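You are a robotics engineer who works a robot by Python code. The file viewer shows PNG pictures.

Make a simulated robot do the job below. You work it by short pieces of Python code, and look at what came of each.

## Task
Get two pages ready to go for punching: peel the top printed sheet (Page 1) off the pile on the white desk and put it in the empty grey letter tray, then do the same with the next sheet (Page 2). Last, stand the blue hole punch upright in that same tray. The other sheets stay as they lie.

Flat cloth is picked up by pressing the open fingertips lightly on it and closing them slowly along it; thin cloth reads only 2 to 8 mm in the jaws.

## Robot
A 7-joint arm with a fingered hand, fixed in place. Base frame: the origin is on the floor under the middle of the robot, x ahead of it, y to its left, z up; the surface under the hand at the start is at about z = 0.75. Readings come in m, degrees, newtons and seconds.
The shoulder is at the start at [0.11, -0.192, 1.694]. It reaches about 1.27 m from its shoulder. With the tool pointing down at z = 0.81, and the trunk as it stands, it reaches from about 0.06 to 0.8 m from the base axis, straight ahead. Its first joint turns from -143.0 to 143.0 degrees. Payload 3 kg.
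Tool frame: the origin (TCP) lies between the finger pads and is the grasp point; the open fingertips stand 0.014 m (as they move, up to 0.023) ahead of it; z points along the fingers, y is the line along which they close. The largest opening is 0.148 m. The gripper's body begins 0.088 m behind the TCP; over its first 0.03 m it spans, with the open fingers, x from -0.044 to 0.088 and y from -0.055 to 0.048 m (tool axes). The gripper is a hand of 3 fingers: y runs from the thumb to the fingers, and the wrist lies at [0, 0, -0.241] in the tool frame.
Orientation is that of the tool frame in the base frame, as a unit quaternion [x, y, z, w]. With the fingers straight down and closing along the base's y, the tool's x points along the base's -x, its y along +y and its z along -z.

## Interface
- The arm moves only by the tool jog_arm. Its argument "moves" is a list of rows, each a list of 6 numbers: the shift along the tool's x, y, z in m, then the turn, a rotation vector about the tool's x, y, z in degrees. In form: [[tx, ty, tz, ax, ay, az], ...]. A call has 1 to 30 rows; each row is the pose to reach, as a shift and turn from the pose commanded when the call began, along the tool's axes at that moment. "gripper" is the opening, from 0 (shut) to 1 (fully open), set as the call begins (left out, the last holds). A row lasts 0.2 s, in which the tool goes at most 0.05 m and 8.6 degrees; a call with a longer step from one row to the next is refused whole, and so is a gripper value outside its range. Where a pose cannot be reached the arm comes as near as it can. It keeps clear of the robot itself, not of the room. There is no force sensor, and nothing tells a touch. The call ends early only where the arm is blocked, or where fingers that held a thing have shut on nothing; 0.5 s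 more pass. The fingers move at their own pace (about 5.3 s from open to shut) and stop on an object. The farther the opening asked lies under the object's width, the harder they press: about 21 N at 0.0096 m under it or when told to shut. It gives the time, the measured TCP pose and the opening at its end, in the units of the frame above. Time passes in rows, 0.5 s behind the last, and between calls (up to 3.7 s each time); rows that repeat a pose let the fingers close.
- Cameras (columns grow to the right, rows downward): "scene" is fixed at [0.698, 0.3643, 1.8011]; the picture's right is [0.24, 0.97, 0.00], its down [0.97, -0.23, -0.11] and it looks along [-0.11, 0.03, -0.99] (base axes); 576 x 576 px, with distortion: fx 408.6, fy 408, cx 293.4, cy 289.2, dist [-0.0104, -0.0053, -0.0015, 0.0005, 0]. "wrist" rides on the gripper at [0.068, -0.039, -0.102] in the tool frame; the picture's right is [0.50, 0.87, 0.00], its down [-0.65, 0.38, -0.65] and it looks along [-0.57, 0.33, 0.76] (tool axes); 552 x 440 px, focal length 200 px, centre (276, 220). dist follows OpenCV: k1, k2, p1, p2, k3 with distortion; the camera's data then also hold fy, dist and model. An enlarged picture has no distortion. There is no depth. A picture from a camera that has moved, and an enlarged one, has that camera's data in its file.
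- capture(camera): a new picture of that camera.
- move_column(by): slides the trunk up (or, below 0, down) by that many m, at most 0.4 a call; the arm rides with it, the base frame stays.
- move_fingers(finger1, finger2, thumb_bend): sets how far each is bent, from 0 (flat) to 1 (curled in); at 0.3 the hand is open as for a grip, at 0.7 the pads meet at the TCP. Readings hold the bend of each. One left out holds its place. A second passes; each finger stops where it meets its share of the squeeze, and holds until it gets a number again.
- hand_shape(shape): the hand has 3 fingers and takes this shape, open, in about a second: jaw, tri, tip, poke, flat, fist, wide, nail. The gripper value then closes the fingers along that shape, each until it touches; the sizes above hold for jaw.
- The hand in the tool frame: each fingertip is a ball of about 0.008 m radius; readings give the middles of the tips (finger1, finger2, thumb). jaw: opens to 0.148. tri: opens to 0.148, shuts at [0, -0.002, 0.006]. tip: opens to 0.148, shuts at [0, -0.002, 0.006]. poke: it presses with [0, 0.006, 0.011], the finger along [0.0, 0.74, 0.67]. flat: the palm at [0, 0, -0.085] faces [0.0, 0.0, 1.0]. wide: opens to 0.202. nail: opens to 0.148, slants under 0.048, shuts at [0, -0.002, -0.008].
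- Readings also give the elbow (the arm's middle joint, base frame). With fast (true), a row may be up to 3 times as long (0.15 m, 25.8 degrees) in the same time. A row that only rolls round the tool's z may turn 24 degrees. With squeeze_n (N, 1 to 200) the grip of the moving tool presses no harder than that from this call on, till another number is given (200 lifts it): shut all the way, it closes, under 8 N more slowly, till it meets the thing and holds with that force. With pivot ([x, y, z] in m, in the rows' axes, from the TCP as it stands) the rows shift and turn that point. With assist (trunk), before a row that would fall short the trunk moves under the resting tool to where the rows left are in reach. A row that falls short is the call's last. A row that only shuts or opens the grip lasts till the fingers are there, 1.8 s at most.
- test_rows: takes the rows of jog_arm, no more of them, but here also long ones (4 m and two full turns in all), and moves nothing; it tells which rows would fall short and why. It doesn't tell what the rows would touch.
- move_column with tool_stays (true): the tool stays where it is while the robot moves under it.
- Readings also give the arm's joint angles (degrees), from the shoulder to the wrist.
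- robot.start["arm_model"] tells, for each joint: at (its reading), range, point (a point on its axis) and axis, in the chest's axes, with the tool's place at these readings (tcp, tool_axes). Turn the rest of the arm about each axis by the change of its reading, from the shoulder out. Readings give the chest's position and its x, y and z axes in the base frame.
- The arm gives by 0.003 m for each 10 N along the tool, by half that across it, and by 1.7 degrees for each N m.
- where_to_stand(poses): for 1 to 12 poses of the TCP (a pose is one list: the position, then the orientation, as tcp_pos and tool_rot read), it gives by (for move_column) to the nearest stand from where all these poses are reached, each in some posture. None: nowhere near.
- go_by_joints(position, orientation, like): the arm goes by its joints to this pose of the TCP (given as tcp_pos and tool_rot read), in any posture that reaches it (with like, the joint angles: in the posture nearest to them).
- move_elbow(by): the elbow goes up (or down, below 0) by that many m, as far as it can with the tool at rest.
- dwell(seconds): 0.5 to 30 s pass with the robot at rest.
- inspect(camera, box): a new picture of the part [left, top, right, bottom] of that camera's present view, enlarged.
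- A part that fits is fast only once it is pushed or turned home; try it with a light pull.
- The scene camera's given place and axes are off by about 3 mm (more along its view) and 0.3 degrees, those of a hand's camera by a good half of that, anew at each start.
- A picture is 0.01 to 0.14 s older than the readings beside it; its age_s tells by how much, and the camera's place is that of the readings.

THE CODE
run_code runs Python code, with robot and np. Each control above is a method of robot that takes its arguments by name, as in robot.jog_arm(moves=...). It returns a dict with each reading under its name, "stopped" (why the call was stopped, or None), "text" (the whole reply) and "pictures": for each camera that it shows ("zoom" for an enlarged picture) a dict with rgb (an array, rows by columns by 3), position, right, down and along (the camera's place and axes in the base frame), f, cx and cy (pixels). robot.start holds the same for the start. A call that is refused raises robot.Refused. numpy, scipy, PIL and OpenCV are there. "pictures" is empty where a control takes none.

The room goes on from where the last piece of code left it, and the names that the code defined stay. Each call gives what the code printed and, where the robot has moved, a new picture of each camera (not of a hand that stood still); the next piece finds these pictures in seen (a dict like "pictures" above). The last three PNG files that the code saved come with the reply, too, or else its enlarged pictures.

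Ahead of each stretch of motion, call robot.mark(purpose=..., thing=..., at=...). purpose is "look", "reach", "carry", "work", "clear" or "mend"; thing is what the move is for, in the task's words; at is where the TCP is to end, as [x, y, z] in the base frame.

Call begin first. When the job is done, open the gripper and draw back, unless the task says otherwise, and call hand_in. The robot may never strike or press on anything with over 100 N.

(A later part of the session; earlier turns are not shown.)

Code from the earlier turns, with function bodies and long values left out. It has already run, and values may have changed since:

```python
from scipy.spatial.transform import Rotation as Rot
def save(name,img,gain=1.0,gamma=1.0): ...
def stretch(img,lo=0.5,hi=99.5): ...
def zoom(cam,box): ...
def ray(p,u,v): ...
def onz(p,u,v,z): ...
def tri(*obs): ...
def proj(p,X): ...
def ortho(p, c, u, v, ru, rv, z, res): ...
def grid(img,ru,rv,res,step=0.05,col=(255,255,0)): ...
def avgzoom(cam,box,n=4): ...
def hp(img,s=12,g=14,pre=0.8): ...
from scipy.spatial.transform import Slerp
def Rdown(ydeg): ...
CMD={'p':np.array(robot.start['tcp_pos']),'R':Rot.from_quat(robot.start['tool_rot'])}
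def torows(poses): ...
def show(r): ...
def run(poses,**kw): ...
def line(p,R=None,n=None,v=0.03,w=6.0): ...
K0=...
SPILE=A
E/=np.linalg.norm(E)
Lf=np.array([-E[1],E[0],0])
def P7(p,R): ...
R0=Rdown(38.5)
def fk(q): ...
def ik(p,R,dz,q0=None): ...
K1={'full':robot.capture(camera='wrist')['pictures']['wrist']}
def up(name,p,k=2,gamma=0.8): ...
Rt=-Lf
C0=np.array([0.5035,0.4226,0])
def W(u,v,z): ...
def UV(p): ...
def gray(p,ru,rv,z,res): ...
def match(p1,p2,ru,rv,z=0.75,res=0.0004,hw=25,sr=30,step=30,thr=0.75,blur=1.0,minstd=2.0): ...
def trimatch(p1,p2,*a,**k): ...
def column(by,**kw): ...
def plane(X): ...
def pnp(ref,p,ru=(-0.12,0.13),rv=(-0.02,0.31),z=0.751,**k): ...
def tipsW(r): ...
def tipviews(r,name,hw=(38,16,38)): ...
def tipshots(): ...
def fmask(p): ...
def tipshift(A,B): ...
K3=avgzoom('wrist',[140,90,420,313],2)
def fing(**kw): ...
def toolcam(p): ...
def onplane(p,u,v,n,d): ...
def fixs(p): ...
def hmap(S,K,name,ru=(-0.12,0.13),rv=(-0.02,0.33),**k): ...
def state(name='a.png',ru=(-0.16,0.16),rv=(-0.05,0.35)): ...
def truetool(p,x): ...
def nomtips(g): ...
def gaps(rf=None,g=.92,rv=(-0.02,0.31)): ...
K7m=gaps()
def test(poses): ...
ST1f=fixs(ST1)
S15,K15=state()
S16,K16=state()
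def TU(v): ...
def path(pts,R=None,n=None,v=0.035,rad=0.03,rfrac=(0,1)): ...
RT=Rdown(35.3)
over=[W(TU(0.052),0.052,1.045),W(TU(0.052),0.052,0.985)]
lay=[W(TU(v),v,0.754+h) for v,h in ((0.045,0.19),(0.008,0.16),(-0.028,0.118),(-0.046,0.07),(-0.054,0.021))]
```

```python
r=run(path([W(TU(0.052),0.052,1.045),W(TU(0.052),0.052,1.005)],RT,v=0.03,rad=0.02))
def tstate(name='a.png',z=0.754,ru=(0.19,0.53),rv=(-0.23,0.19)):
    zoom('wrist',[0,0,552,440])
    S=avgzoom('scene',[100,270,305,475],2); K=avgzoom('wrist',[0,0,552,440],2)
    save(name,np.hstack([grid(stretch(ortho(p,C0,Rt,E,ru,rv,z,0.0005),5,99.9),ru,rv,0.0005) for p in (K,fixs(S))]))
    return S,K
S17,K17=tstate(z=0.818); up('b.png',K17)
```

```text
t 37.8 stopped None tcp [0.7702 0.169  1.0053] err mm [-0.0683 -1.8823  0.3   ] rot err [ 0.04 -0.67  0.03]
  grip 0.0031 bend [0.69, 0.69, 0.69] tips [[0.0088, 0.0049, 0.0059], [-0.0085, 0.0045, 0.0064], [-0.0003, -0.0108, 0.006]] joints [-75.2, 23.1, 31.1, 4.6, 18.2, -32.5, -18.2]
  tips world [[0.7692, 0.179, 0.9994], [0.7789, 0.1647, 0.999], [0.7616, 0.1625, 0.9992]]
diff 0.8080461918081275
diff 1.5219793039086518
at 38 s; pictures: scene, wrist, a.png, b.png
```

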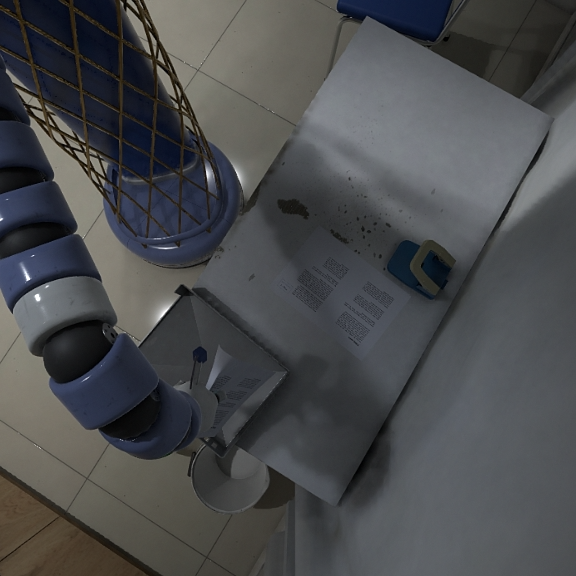

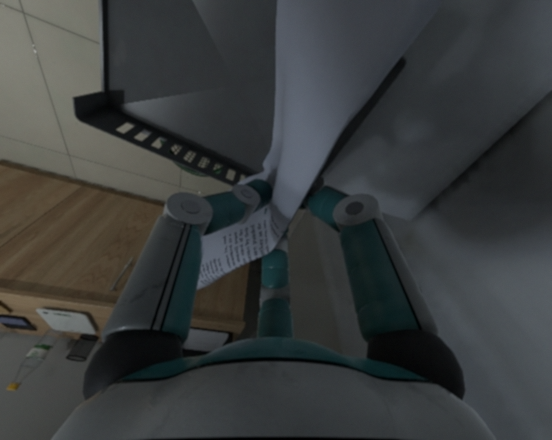

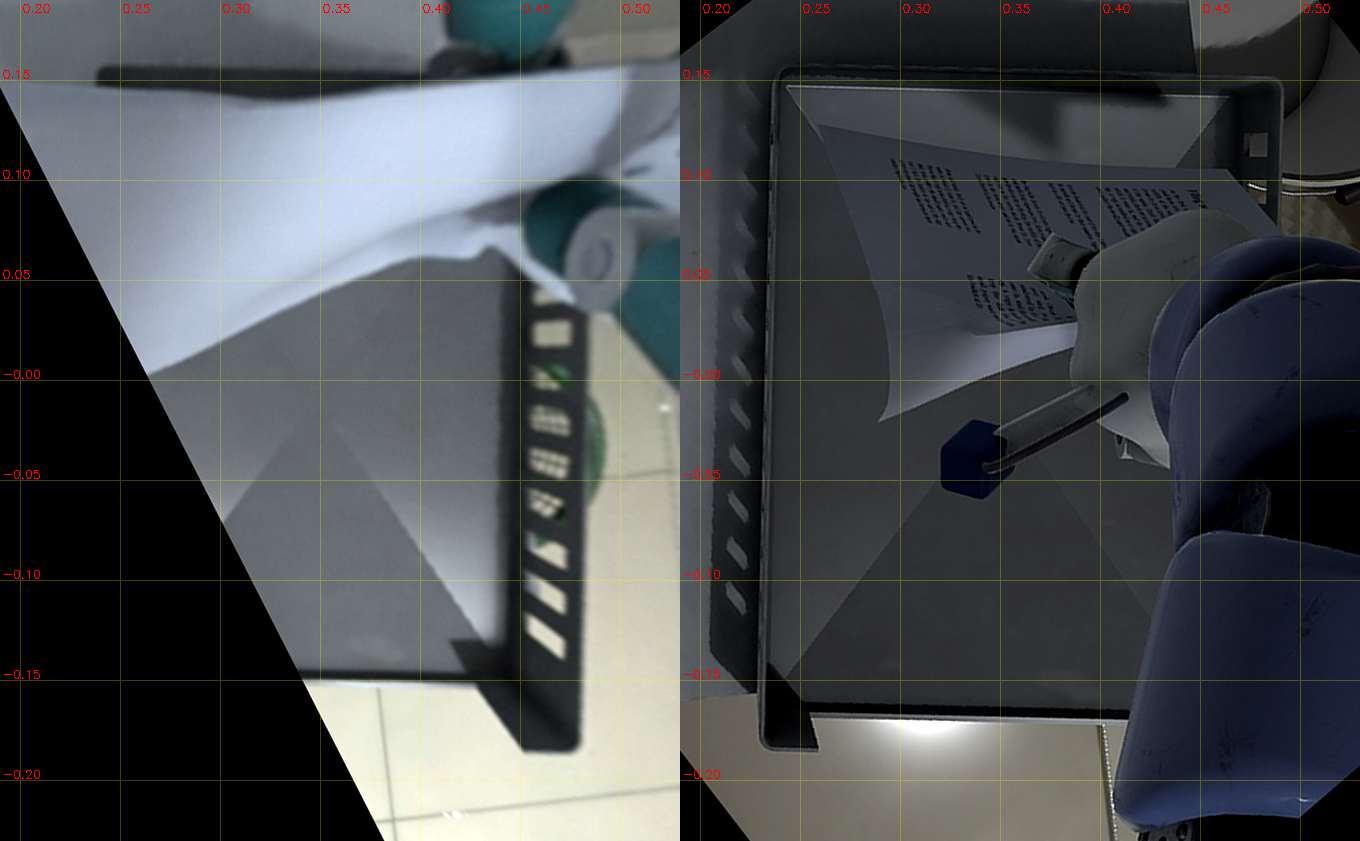

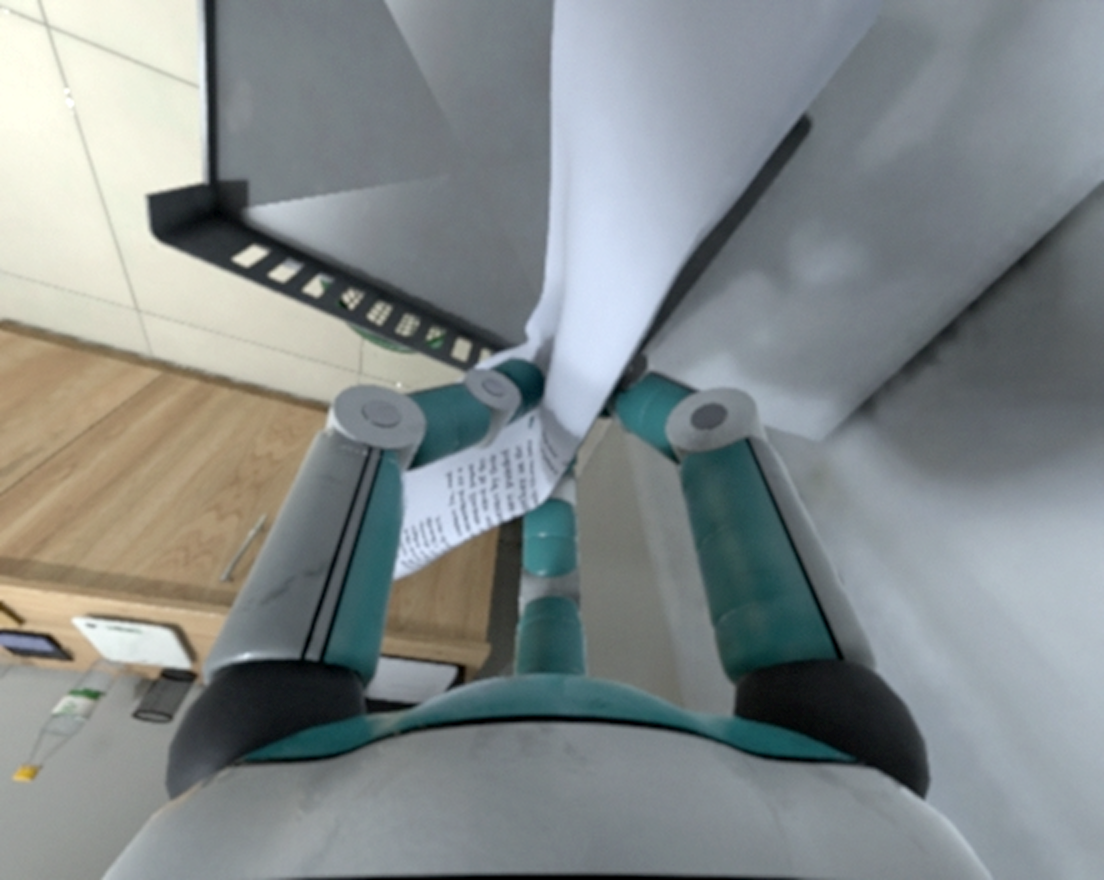

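```python
lay=[W(TU(v)+0.001,v,0.754+h) for v,h in ((0.052,0.205),(0.012,0.16),(-0.026,0.118),(-0.046,0.07),(-0.052,0.045))]
r=run(path(lay,RT,v=0.024,rad=0.02))
S18,K18=tstate(); up('b.png',K18)
```

```text
t 41.1 stopped None tcp [0.689  0.1065 0.7987] err mm [ 1.0084 -0.7534 -0.3   ] rot err [ 0.15 -0.46 -0.07]
  grip 0.003 bend [0.69, 0.69, 0.69] tips [[0.0088, 0.0049, 0.0059], [-0.0085, 0.0045, 0.0064], [-0.0003, -0.0108, 0.006]] joints [-73.3, 27.0, 30.2, -9.4, 10.7, -15.9, -29.2]
  tips world [[0.688, 0.1165, 0.7928], [0.6976, 0.1022, 0.7924], [0.6804, 0.1, 0.7926]]
diff 0.800219626093107
diff 1.3143843324549846
at 41 s; pictures: scene, wrist, a.png, b.png
```

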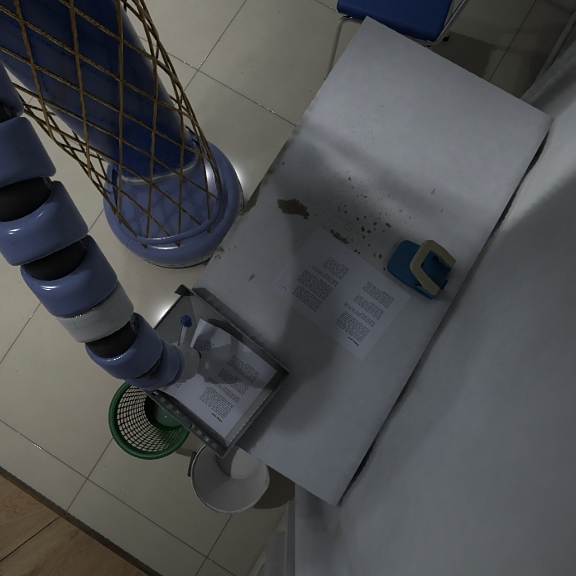

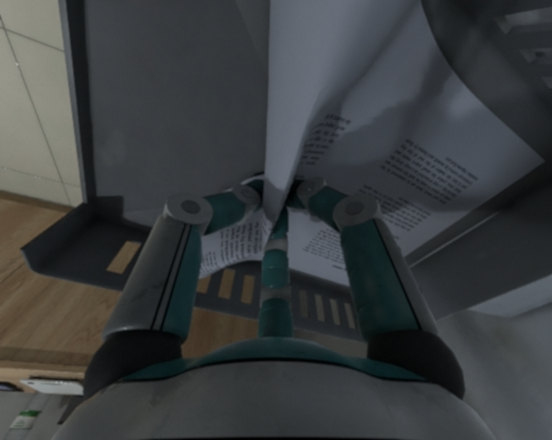

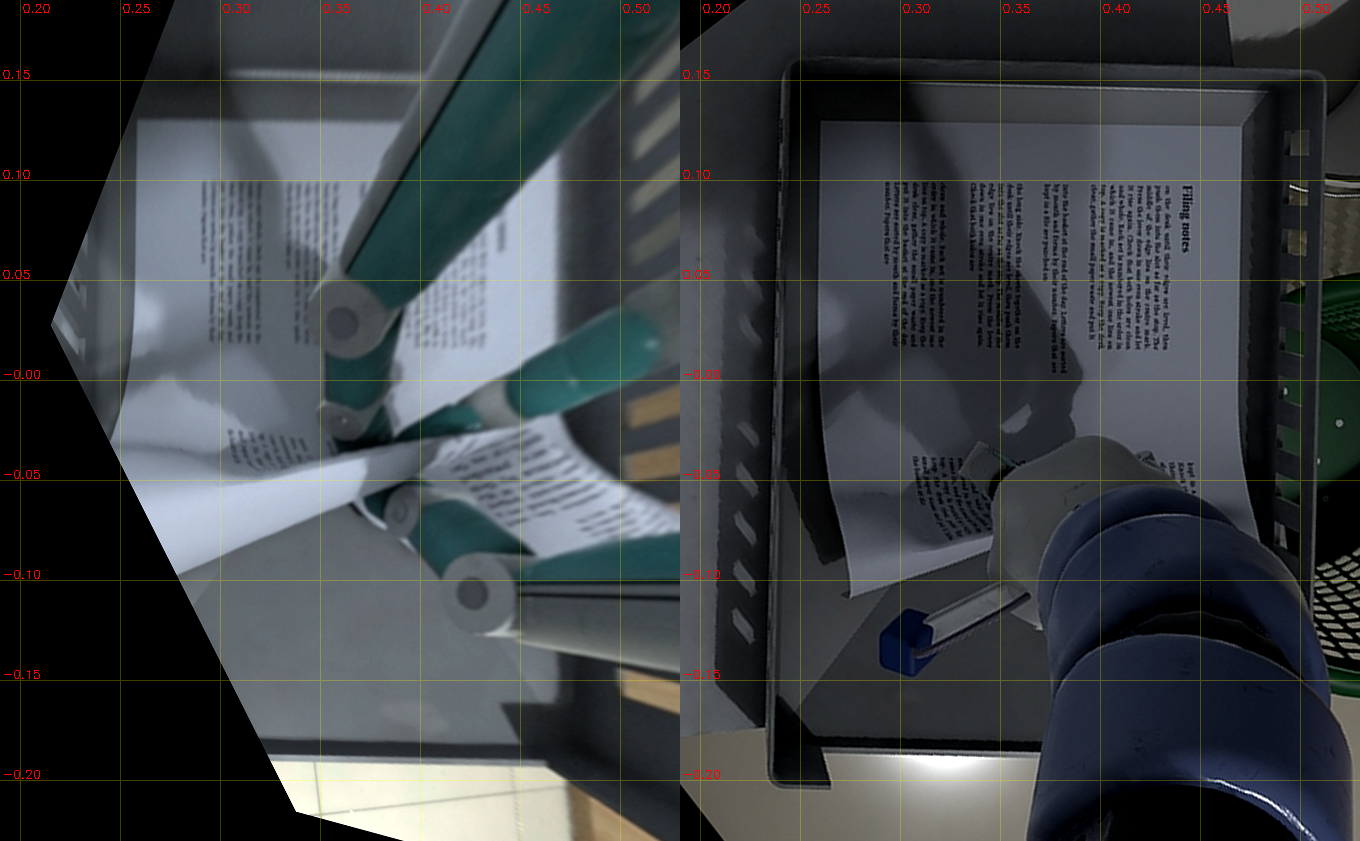

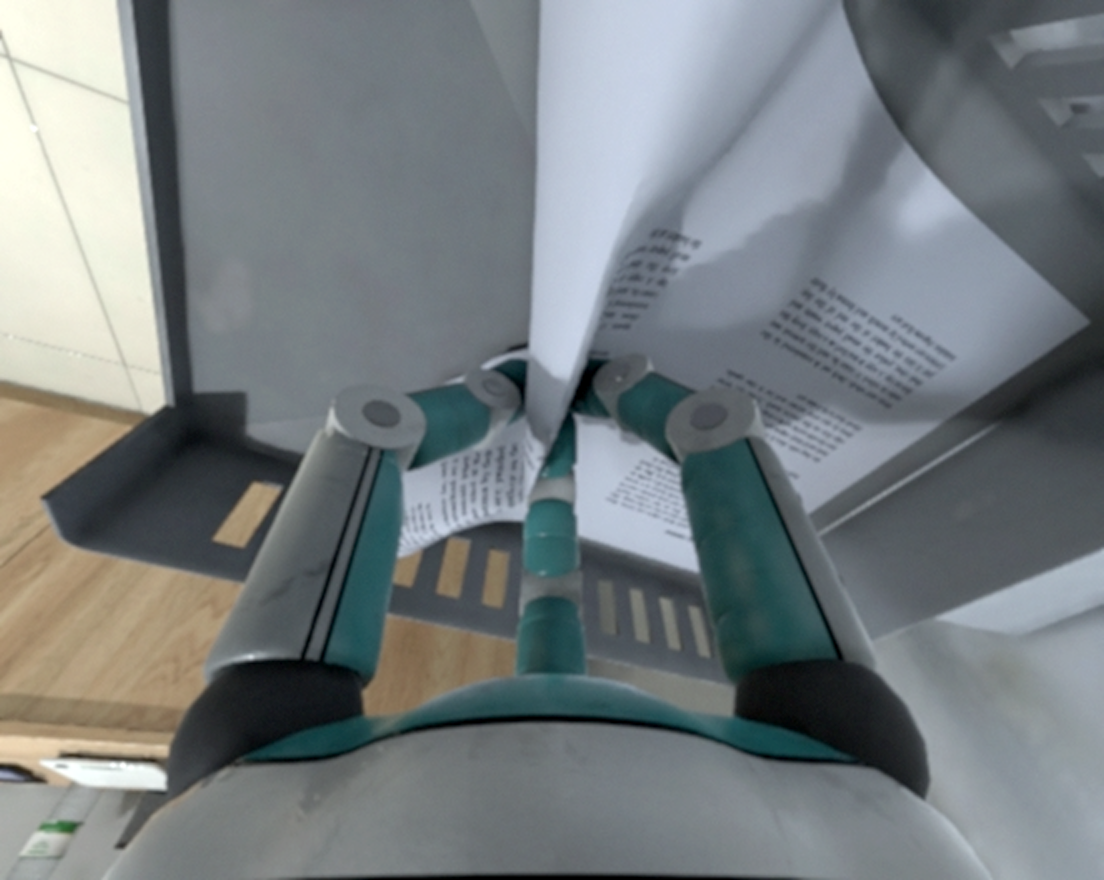

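```python
pe=W(TU(-0.05)+0.001,-0.050,0.783)
r=run(line(pe,RT,n=3))
robot.mark(purpose='clear',thing='top printed sheet (Page 1)',at=list(map(float,pe+[0,0,0.10])))
rows=[(pe+[0,0,dz],RT) for dz in (0,0,0,0,0,0.0005,0.001,0.002,0.004,0.007,0.012,0.02,0.032,0.048,0.066,0.083,0.095,0.10)]
r=run(rows,gripper=0.92)
S19,K19=tstate(); up('b.png',K19)
```

```text
t 42.0 stopped None tcp [0.6896 0.1066 0.7829] err mm [ 0.0141 -1.862  -0.1   ] rot err [ 0.15 -0.46 -0.07]
  grip 0.003 bend [0.69, 0.69, 0.69] tips [[0.0088, 0.0049, 0.0059], [-0.0085, 0.0045, 0.0064], [-0.0003, -0.0108, 0.006]] joints [-71.2, 26.2, 28.3, -9.1, 12.8, -15.8, -28.8]
  tips world [[0.6886, 0.1166, 0.777], [0.6982, 0.1023, 0.7766], [0.681, 0.1001, 0.7768]]
t 46.3 stopped None tcp [0.6888 0.1093 0.8821] err mm [-0.7859  0.838  -0.9   ] rot err [ 0.25 -0.52  0.03]
  grip 0.1346 bend [0.33, 0.33, 0.34] tips [[0.0655, 0.0377, 0.0058], [-0.0663, 0.0373, 0.0055], [0.0003, -0.076, 0.0048]] joints [-74.5, 33.5, 36.1, -12.2, -14.1, -15.0, -22.8]
  tips world [[0.6817, 0.1846, 0.8766], [0.7576, 0.0768, 0.8771], [0.6267, 0.0656, 0.8765]]
diff 0.7999614197530864
diff 7.795188296003514
at 46 s; pictures: scene, wrist, a.png, b.png
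```

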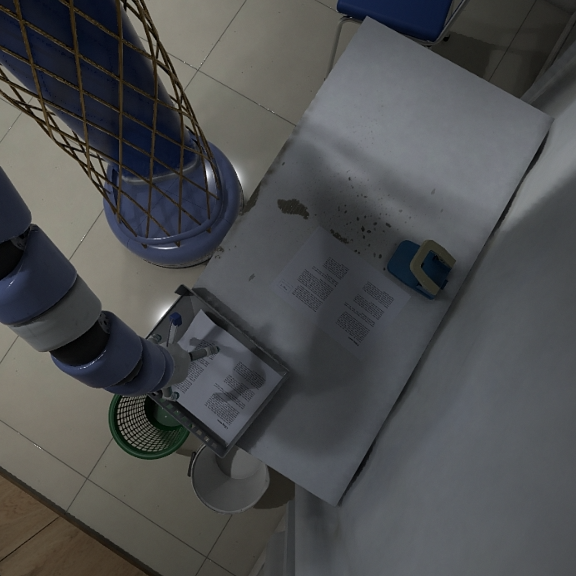

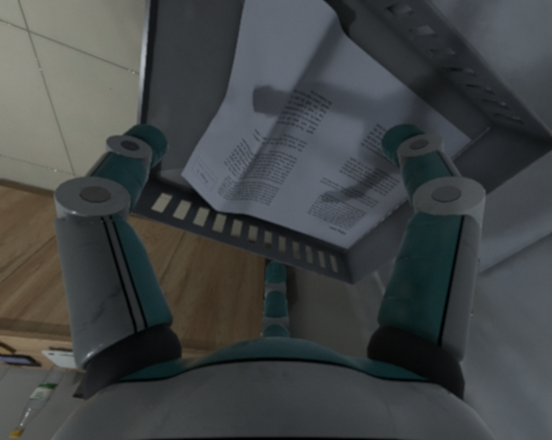

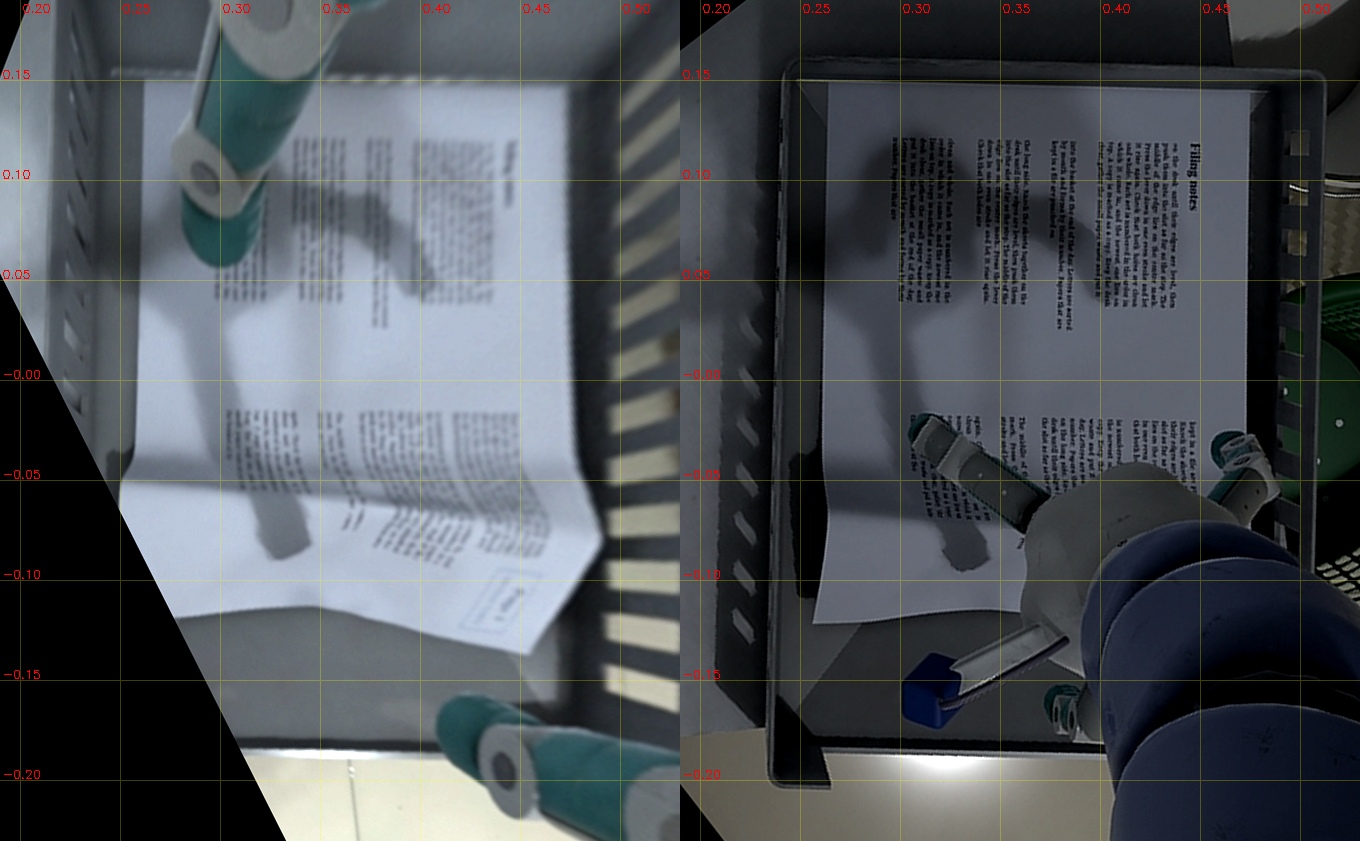

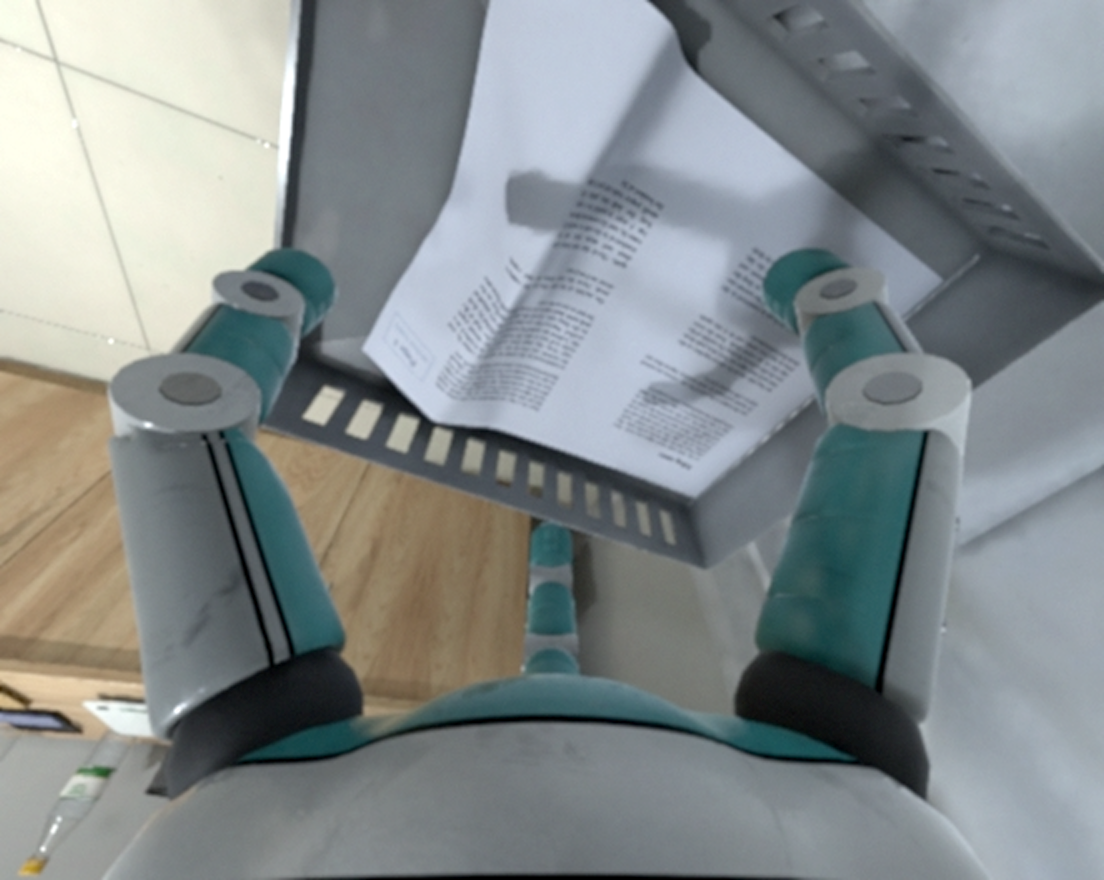

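```python
a=avgzoom('wrist',[170,120,310,232],4); b=avgzoom('wrist',[220,0,390,135],4); c=avgzoom('scene',[175,295,255,375],4)
up('a.png',a); up('b.png',b); up('c.png',c,1.5)
KR=(a,b,c)
SP2=avgzoom('scene',[262,215,420,373],4)
```

```text
diff 7.64895147123408
diff 1.900004117259552
diff 0.8078934783307613
diff 0.8068948125643004
at 46 s; pictures: a.png, b.png, c.png
```

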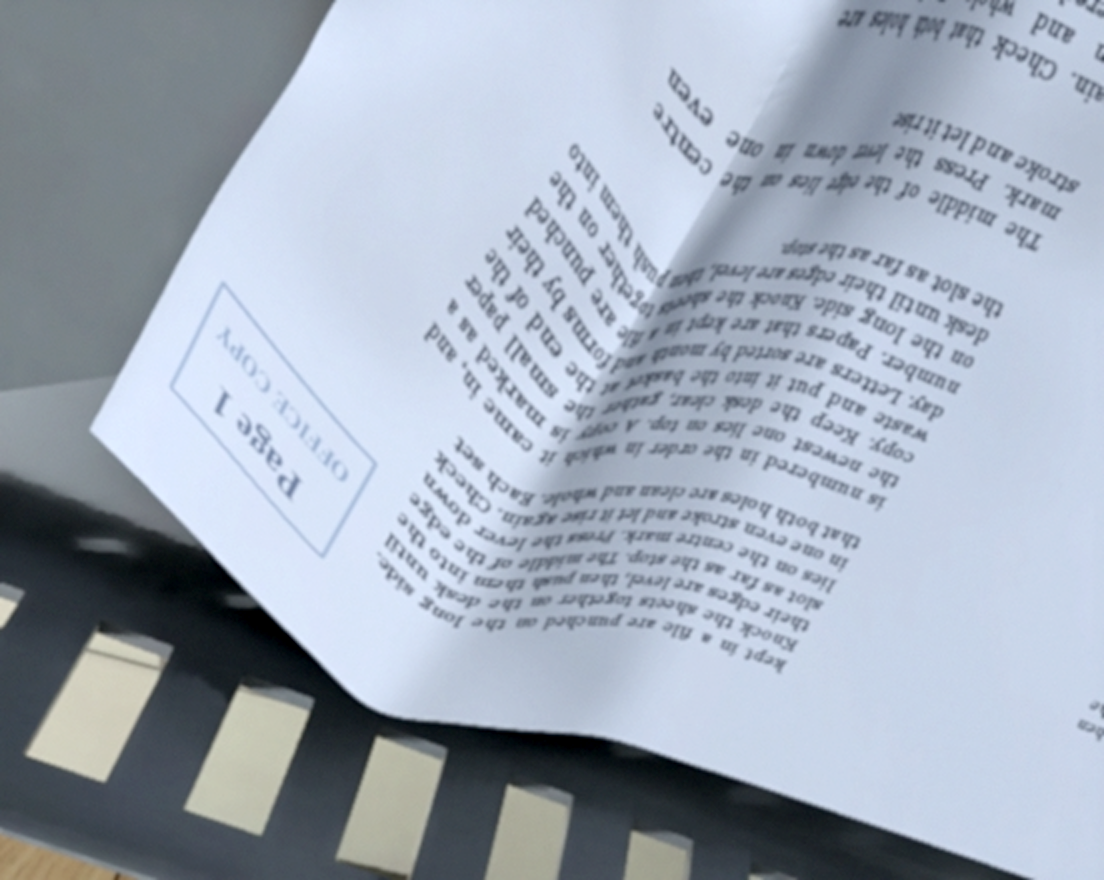

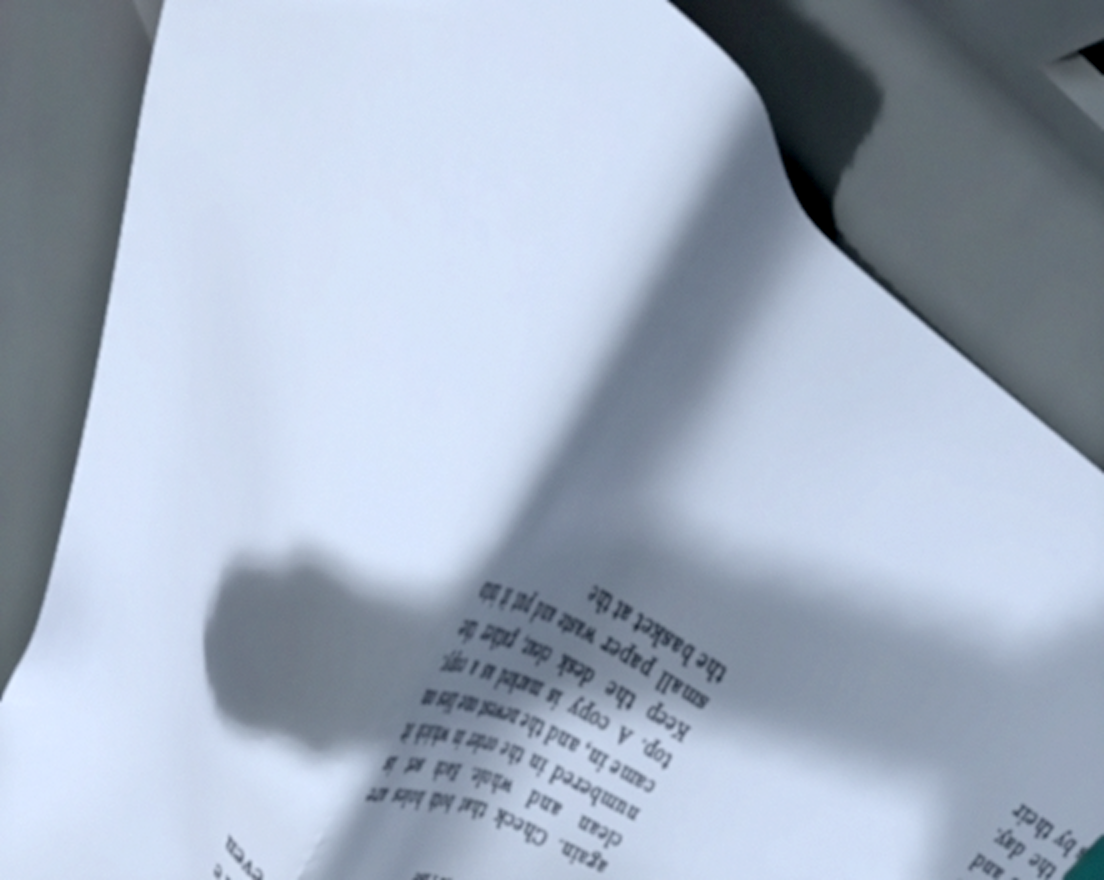

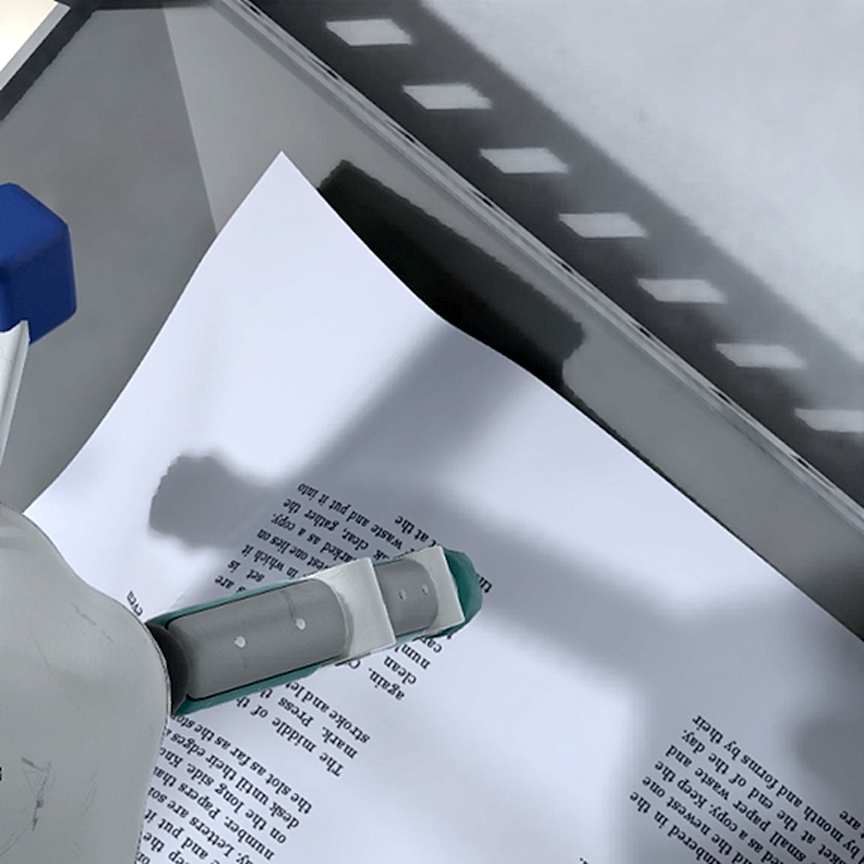

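```python
SP2f=fixs(SP2)
ru=(-0.16,0.16); rv=(-0.05,0.33)
save('c.png',grid(stretch(ortho(SP2f,C0,Rt,E,ru,rv,.751,0.0004),10,99.9),ru,rv,0.0004))
R2=Rot.from_rotvec(Lf*np.radians(0.45))*Rdown(37.4)
g2=W(0.001,0.090,0.764)
robot.mark(purpose='reach',thing='next sheet (Page 2)',at=list(map(float,g2)))
pp=path([g2+[0,0,0.196]],R2,v=0.04)
t=test(pp)
if 'every row is in reach' in t:
    r=run(pp,gripper=1.0)
    K20={'punch':avgzoom('wrist',[400,0,552,150],3),'sheet':avgzoom('wrist',[170,0,440,230],2)}
    up('b.png',K20['punch'],gamma=0.6)
    pnp(SP2f,K20['sheet'],minstd=1,blur=1.5)
```

```text
every row is in reach
fingertips at the last pose, as now bent (base frame): [[0.565, 0.553, 0.954], [0.645, 0.448, 0.954], [0.514, 0.431, 0.955]]
t 49.7 stopped None tcp [0.5743 0.4778 0.9595] err mm [-0.2455 -0.0588 -0.5   ] rot err [ 0.28 -0.1  -0.22]
  grip 0.1478 bend [0.3, 0.3, 0.3] tips [[0.0709, 0.0405, 0.0066], [-0.0707, 0.0415, 0.0061], [-0.0004, -0.0819, 0.0062]] joints [-69.6, 27.0, 9.7, 0.5, 3.1, -27.8, 12.8]
  tips world [[0.5637, 0.5588, 0.9529], [0.6501, 0.4465, 0.9531], [0.5093, 0.428, 0.9536]]
diff 1.3899538866930172
diff 0.9323136253842775
pnp n 185 dpos mm [ 0.03 -0.41  1.14] drot [ 0.04 -0.01  0.  ] res 0.05 cam height 0.31254
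at 50 s; pictures: scene, wrist, c.png, b.png
```

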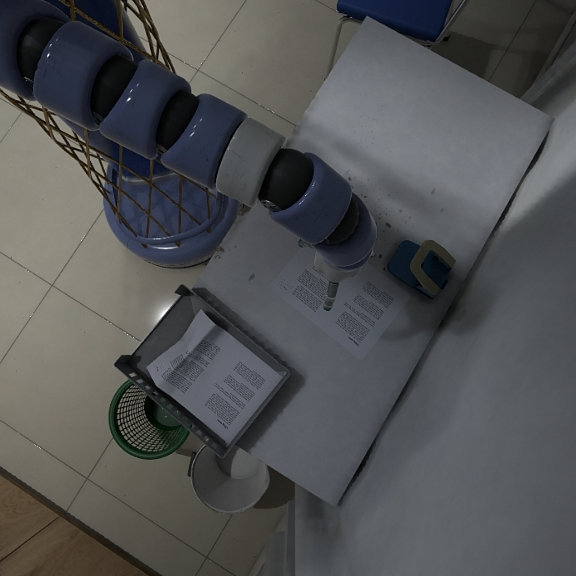

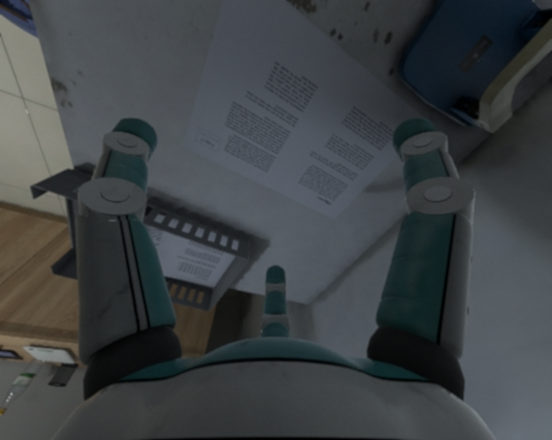

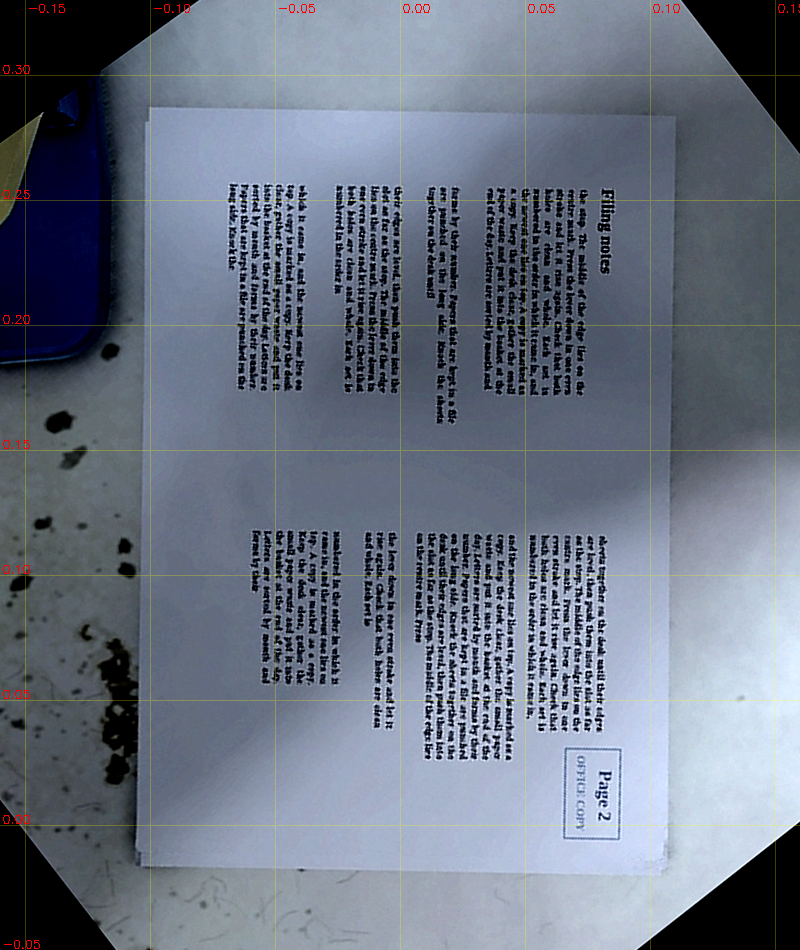

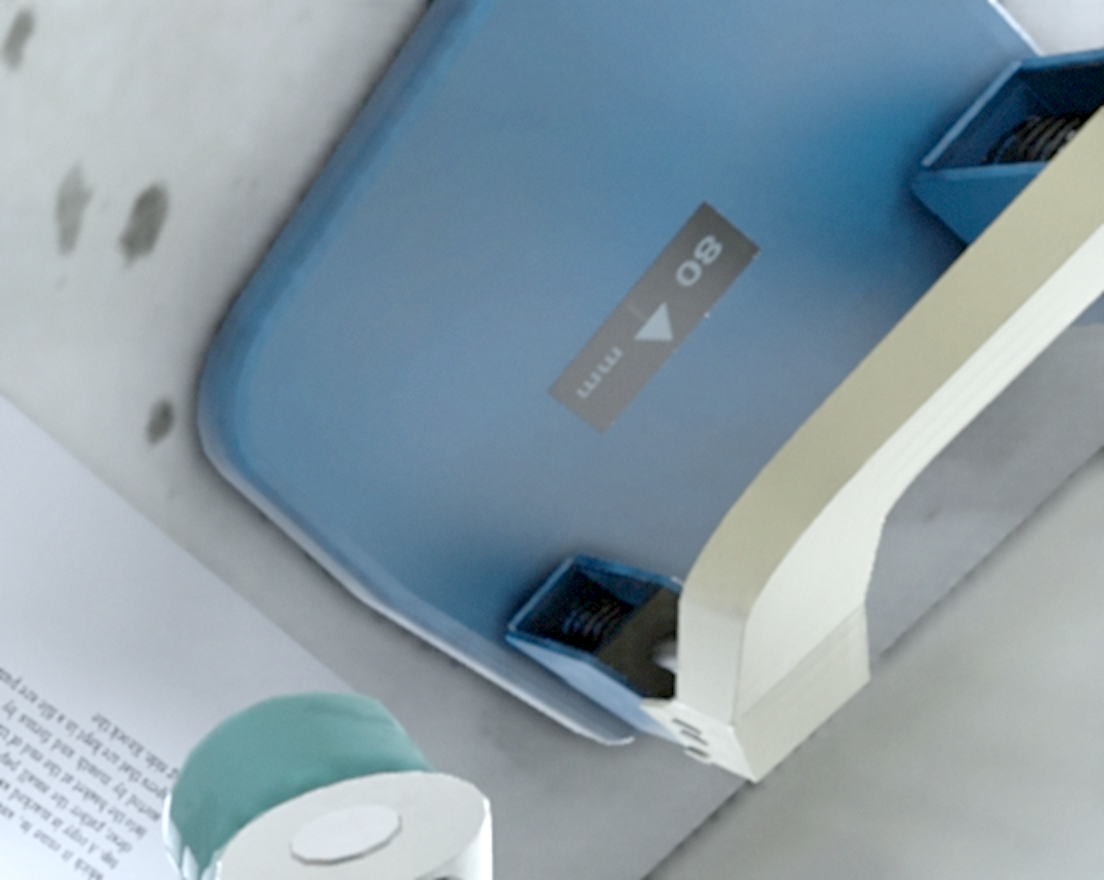

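```python
r=column(-0.189)
zoom('wrist',[0,0,552,440])
def gaps2(g=1.0,rv=(-0.02,0.31)):
    p=avgzoom('wrist',[140,90,420,313],2); x=pnp(SP2f,p,rv=rv,blur=1.5,minstd=1); P,R=truetool(p,x)
    G=((P+R.apply(nomtips(g)))[:,2]-0.759)*1000; print('tcp',UV(P),'gaps mm',G); return G
G=gaps2()
x=pnp(fixs(SPILE),K7m,blur=1.5,minstd=1); P,R=truetool(K7m,x); print('Page 1, good state:',((P+R.apply(nomtips(.92)))[:,2]-0.759)*1000)
x=pnp(fixs(SPILE),K3,blur=1.5,minstd=1); P,R=truetool(K3,x); print('Page 1, just free:',((P+R.apply(nomtips(.92)))[:,2]-0.759)*1000)
T21=avgzoom('scene',[108,275,298,465],3); up('a.png',T21,1.7)
TS20=tipshots()
```

```text
t 52.3 stopped None tcp [0.5741 0.4788 0.773 ] err mm [-0.4455  0.9412  2.    ] rot err [ 0.28 -0.1  -0.22]
  grip 0.1478 bend [0.3, 0.3, 0.3] tips [[0.0709, 0.0405, 0.0066], [-0.0707, 0.0415, 0.0061], [-0.0004, -0.0819, 0.0062]] joints [-69.7, 26.8, 9.7, 0.7, 3.2, -27.9, 13.0]
  tips world [[0.5635, 0.5598, 0.7664], [0.6499, 0.4475, 0.7666], [0.5091, 0.429, 0.7671]]
diff 8.446821475625823
pnp n 103 dpos mm [ 1.61 -1.25  0.6 ] drot [ 0.12 -0.02 -0.04] res 0.05 cam height 0.1245
tcp [0.0012 0.0885 0.7734] gaps mm [8.4791 8.2484 8.4051]
pnp n 125 dpos mm [-6.11 -5.93 -0.3 ] drot [0.12 0.02 1.12] res 0.1 cam height 0.1162
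Page 1, good state: [-0.1019 -0.5585  0.1053]
pnp n 125 dpos mm [-0.44 -0.73  0.21] drot [ 0.1  -0.02 -0.1 ] res 0.04 cam height 0.11661
Page 1, just free: [0.8795 1.0133 0.5469]
diff 0.8026550041795267
at 52 s; pictures: scene, wrist, a.png
```

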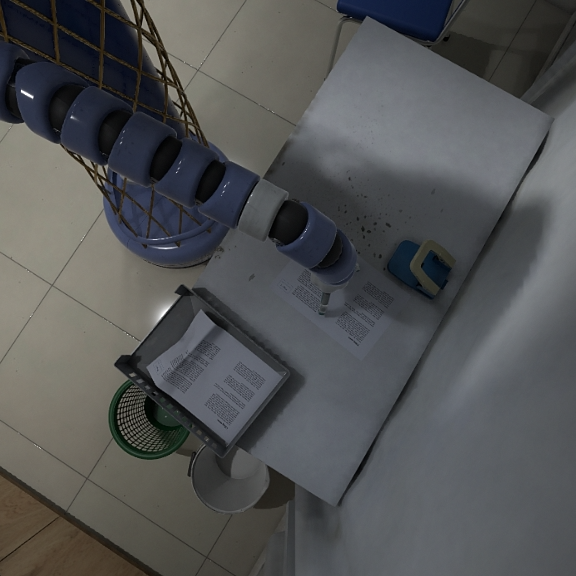

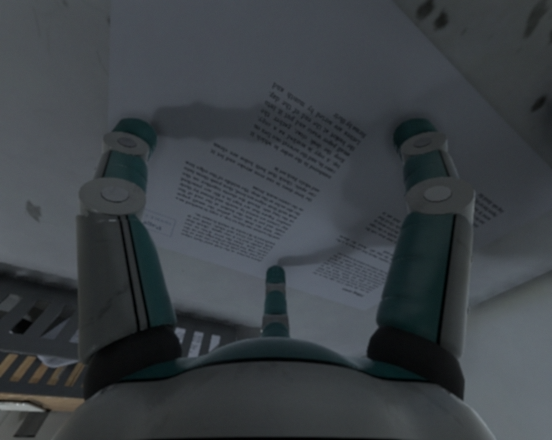

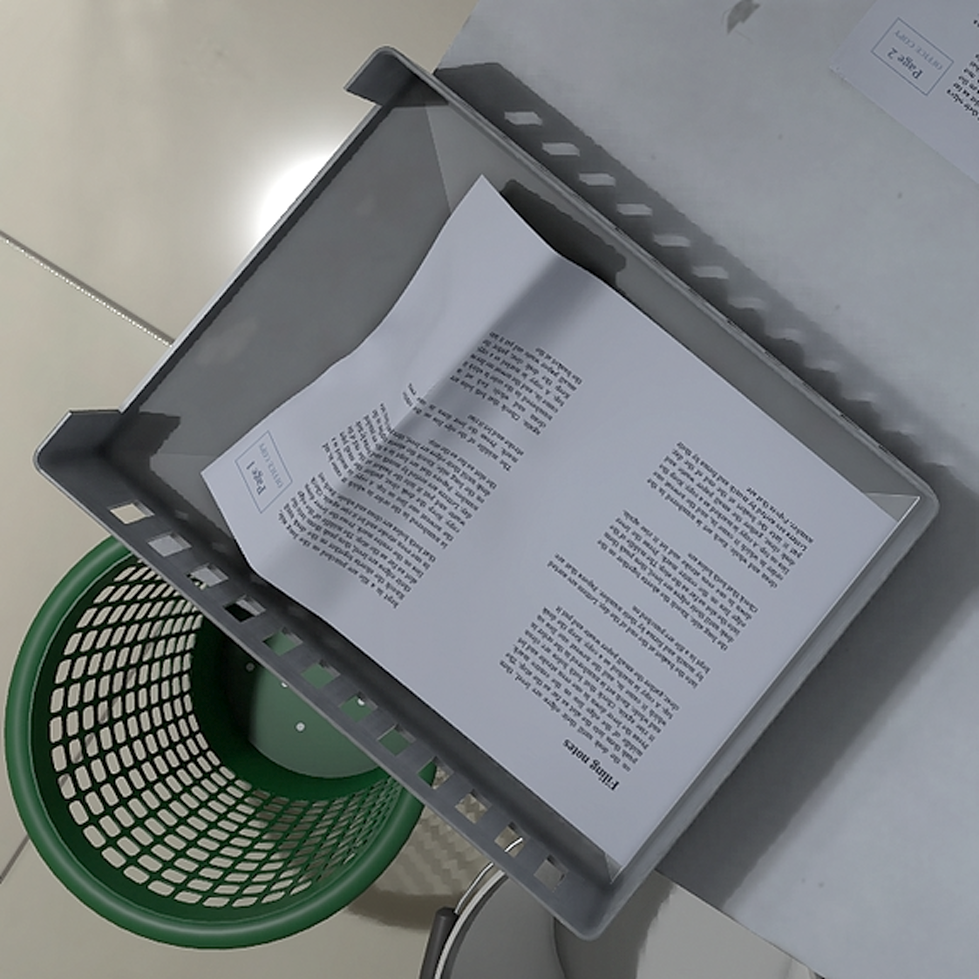

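```python
r=run(line(CMD['p']+[0,0,-0.0099]+E*0.001,Rot.from_rotvec(Lf*np.radians(0.45))*CMD['R'],n=7))
zoom('wrist',[0,0,552,440])
G=gaps2(); print(tipshift(TS20,tipshots()))
```

```text
t 54.3 stopped None tcp [0.5758 0.4781 0.7647] err mm [ 0.472  -0.3815  3.6   ] rot err [ 0.61 -0.6  -0.38]
  grip 0.1466 bend [0.3, 0.3, 0.31] tips [[0.071, 0.0403, 0.0052], [-0.0707, 0.0415, 0.0061], [-0.0006, -0.0834, 0.0051]] joints [-65.1, 27.5, 6.7, -0.8, 1.8, -26.5, 14.3]
  tips world [[0.5652, 0.5591, 0.7596], [0.6515, 0.4466, 0.7584], [0.5096, 0.4274, 0.7597]]
diff 1.868763724198507
pnp n 92 dpos mm [-0.58 -1.74  0.71] drot [ 0.04  0.05 -0.03] res 0.05 cam height 0.11581
tcp [0.0025 0.0891 0.7647] gaps mm [-0.0993 -0.4437 -0.3923]
[[ 0.123 -0.528]
 [-0.269 -0.24 ]
 [-1.697 -0.131]]
at 54 s; pictures: scene, wrist, 323_zoom.png, 324_zoom.png, 325_zoom.png
```

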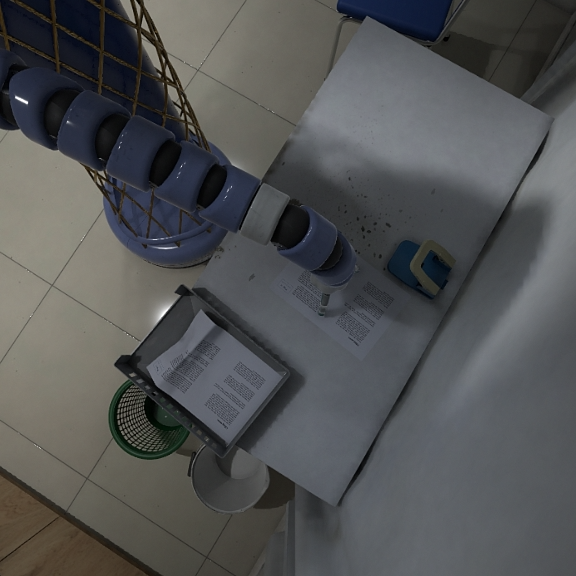

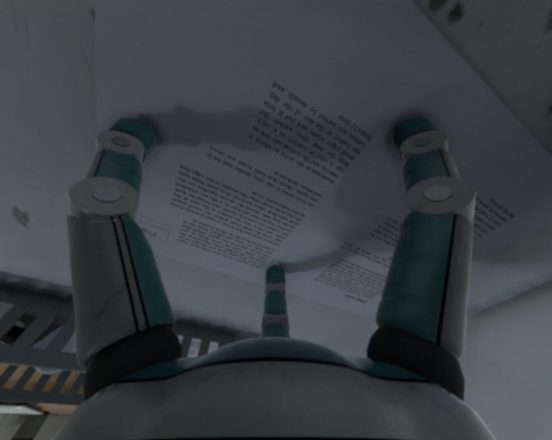

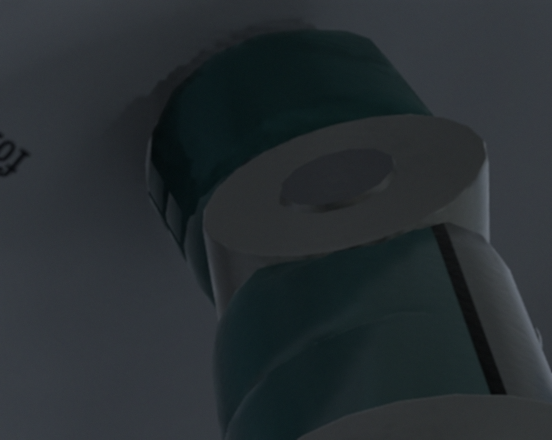

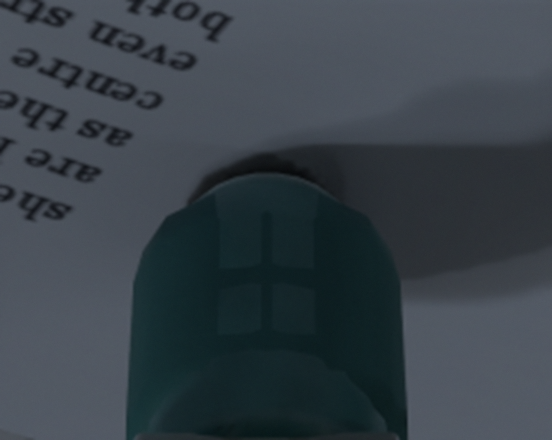

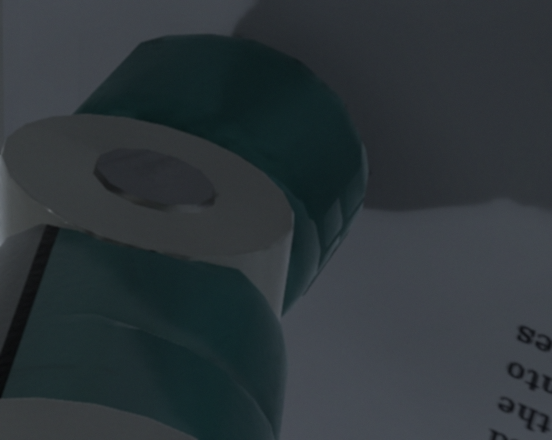

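```python
robot.mark(purpose='work',thing='next sheet (Page 2)',at=list(map(float,g2)))
r=run(line(CMD['p']+[0,0,-0.0001],Rot.from_rotvec(Lf*np.radians(0.55))*CMD['R'],n=1))
zoom('wrist',[0,0,552,440]); G=gaps2()
if G[2]-G[:2].mean()>0.25 and G[2]<0.7:
    r=fing(thumb_bend=0.37)
    S22,K22=state(); up('b.png',K22)
```

```text
t 55.2 stopped None tcp [0.5753 0.4784 0.7648] err mm [-0.028  -0.0815  3.8   ] rot err [ 0.44 -0.78 -0.22]
  grip 0.147 bend [0.3, 0.29, 0.3] tips [[0.071, 0.0421, 0.0065], [-0.0707, 0.0415, 0.0061], [-0.0003, -0.0809, 0.006]] joints [-61.9, 27.0, 4.5, 0.0, 1.4, -27.3, 15.6]
  tips world [[0.5659, 0.5604, 0.7577], [0.6511, 0.4471, 0.7585], [0.511, 0.4292, 0.7596]]
diff 6.354534475186649
pnp n 93 dpos mm [-1.03 -2.    1.27] drot [0.07 0.09 0.23] res 0.06 cam height 0.11607
tcp [0.0016 0.088  0.7648] gaps mm [-0.5515 -0.4898  0.4341]
t 56.7 stopped None tcp [0.5758 0.4786 0.765 ] err mm [0.472  0.1185 4.    ] rot err [ 0.74 -0.68 -0.22]
  grip 0.1166 bend [0.3, 0.3, 0.34] tips [[0.07, 0.0411, 0.0061], [-0.0707, 0.0415, 0.0061], [0.0002, -0.0702, 0.0065]] joints [-62.1, 27.1, 4.6, -0.1, 1.5, -27.2, 15.5]
  tips world [[0.5662, 0.5592, 0.7588], [0.6515, 0.4473, 0.7584], [0.5197, 0.4363, 0.7591]]
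diff 0.8059905880272634
diff 7.004741710584102
at 57 s; pictures: scene, wrist, a.png, b.png
```

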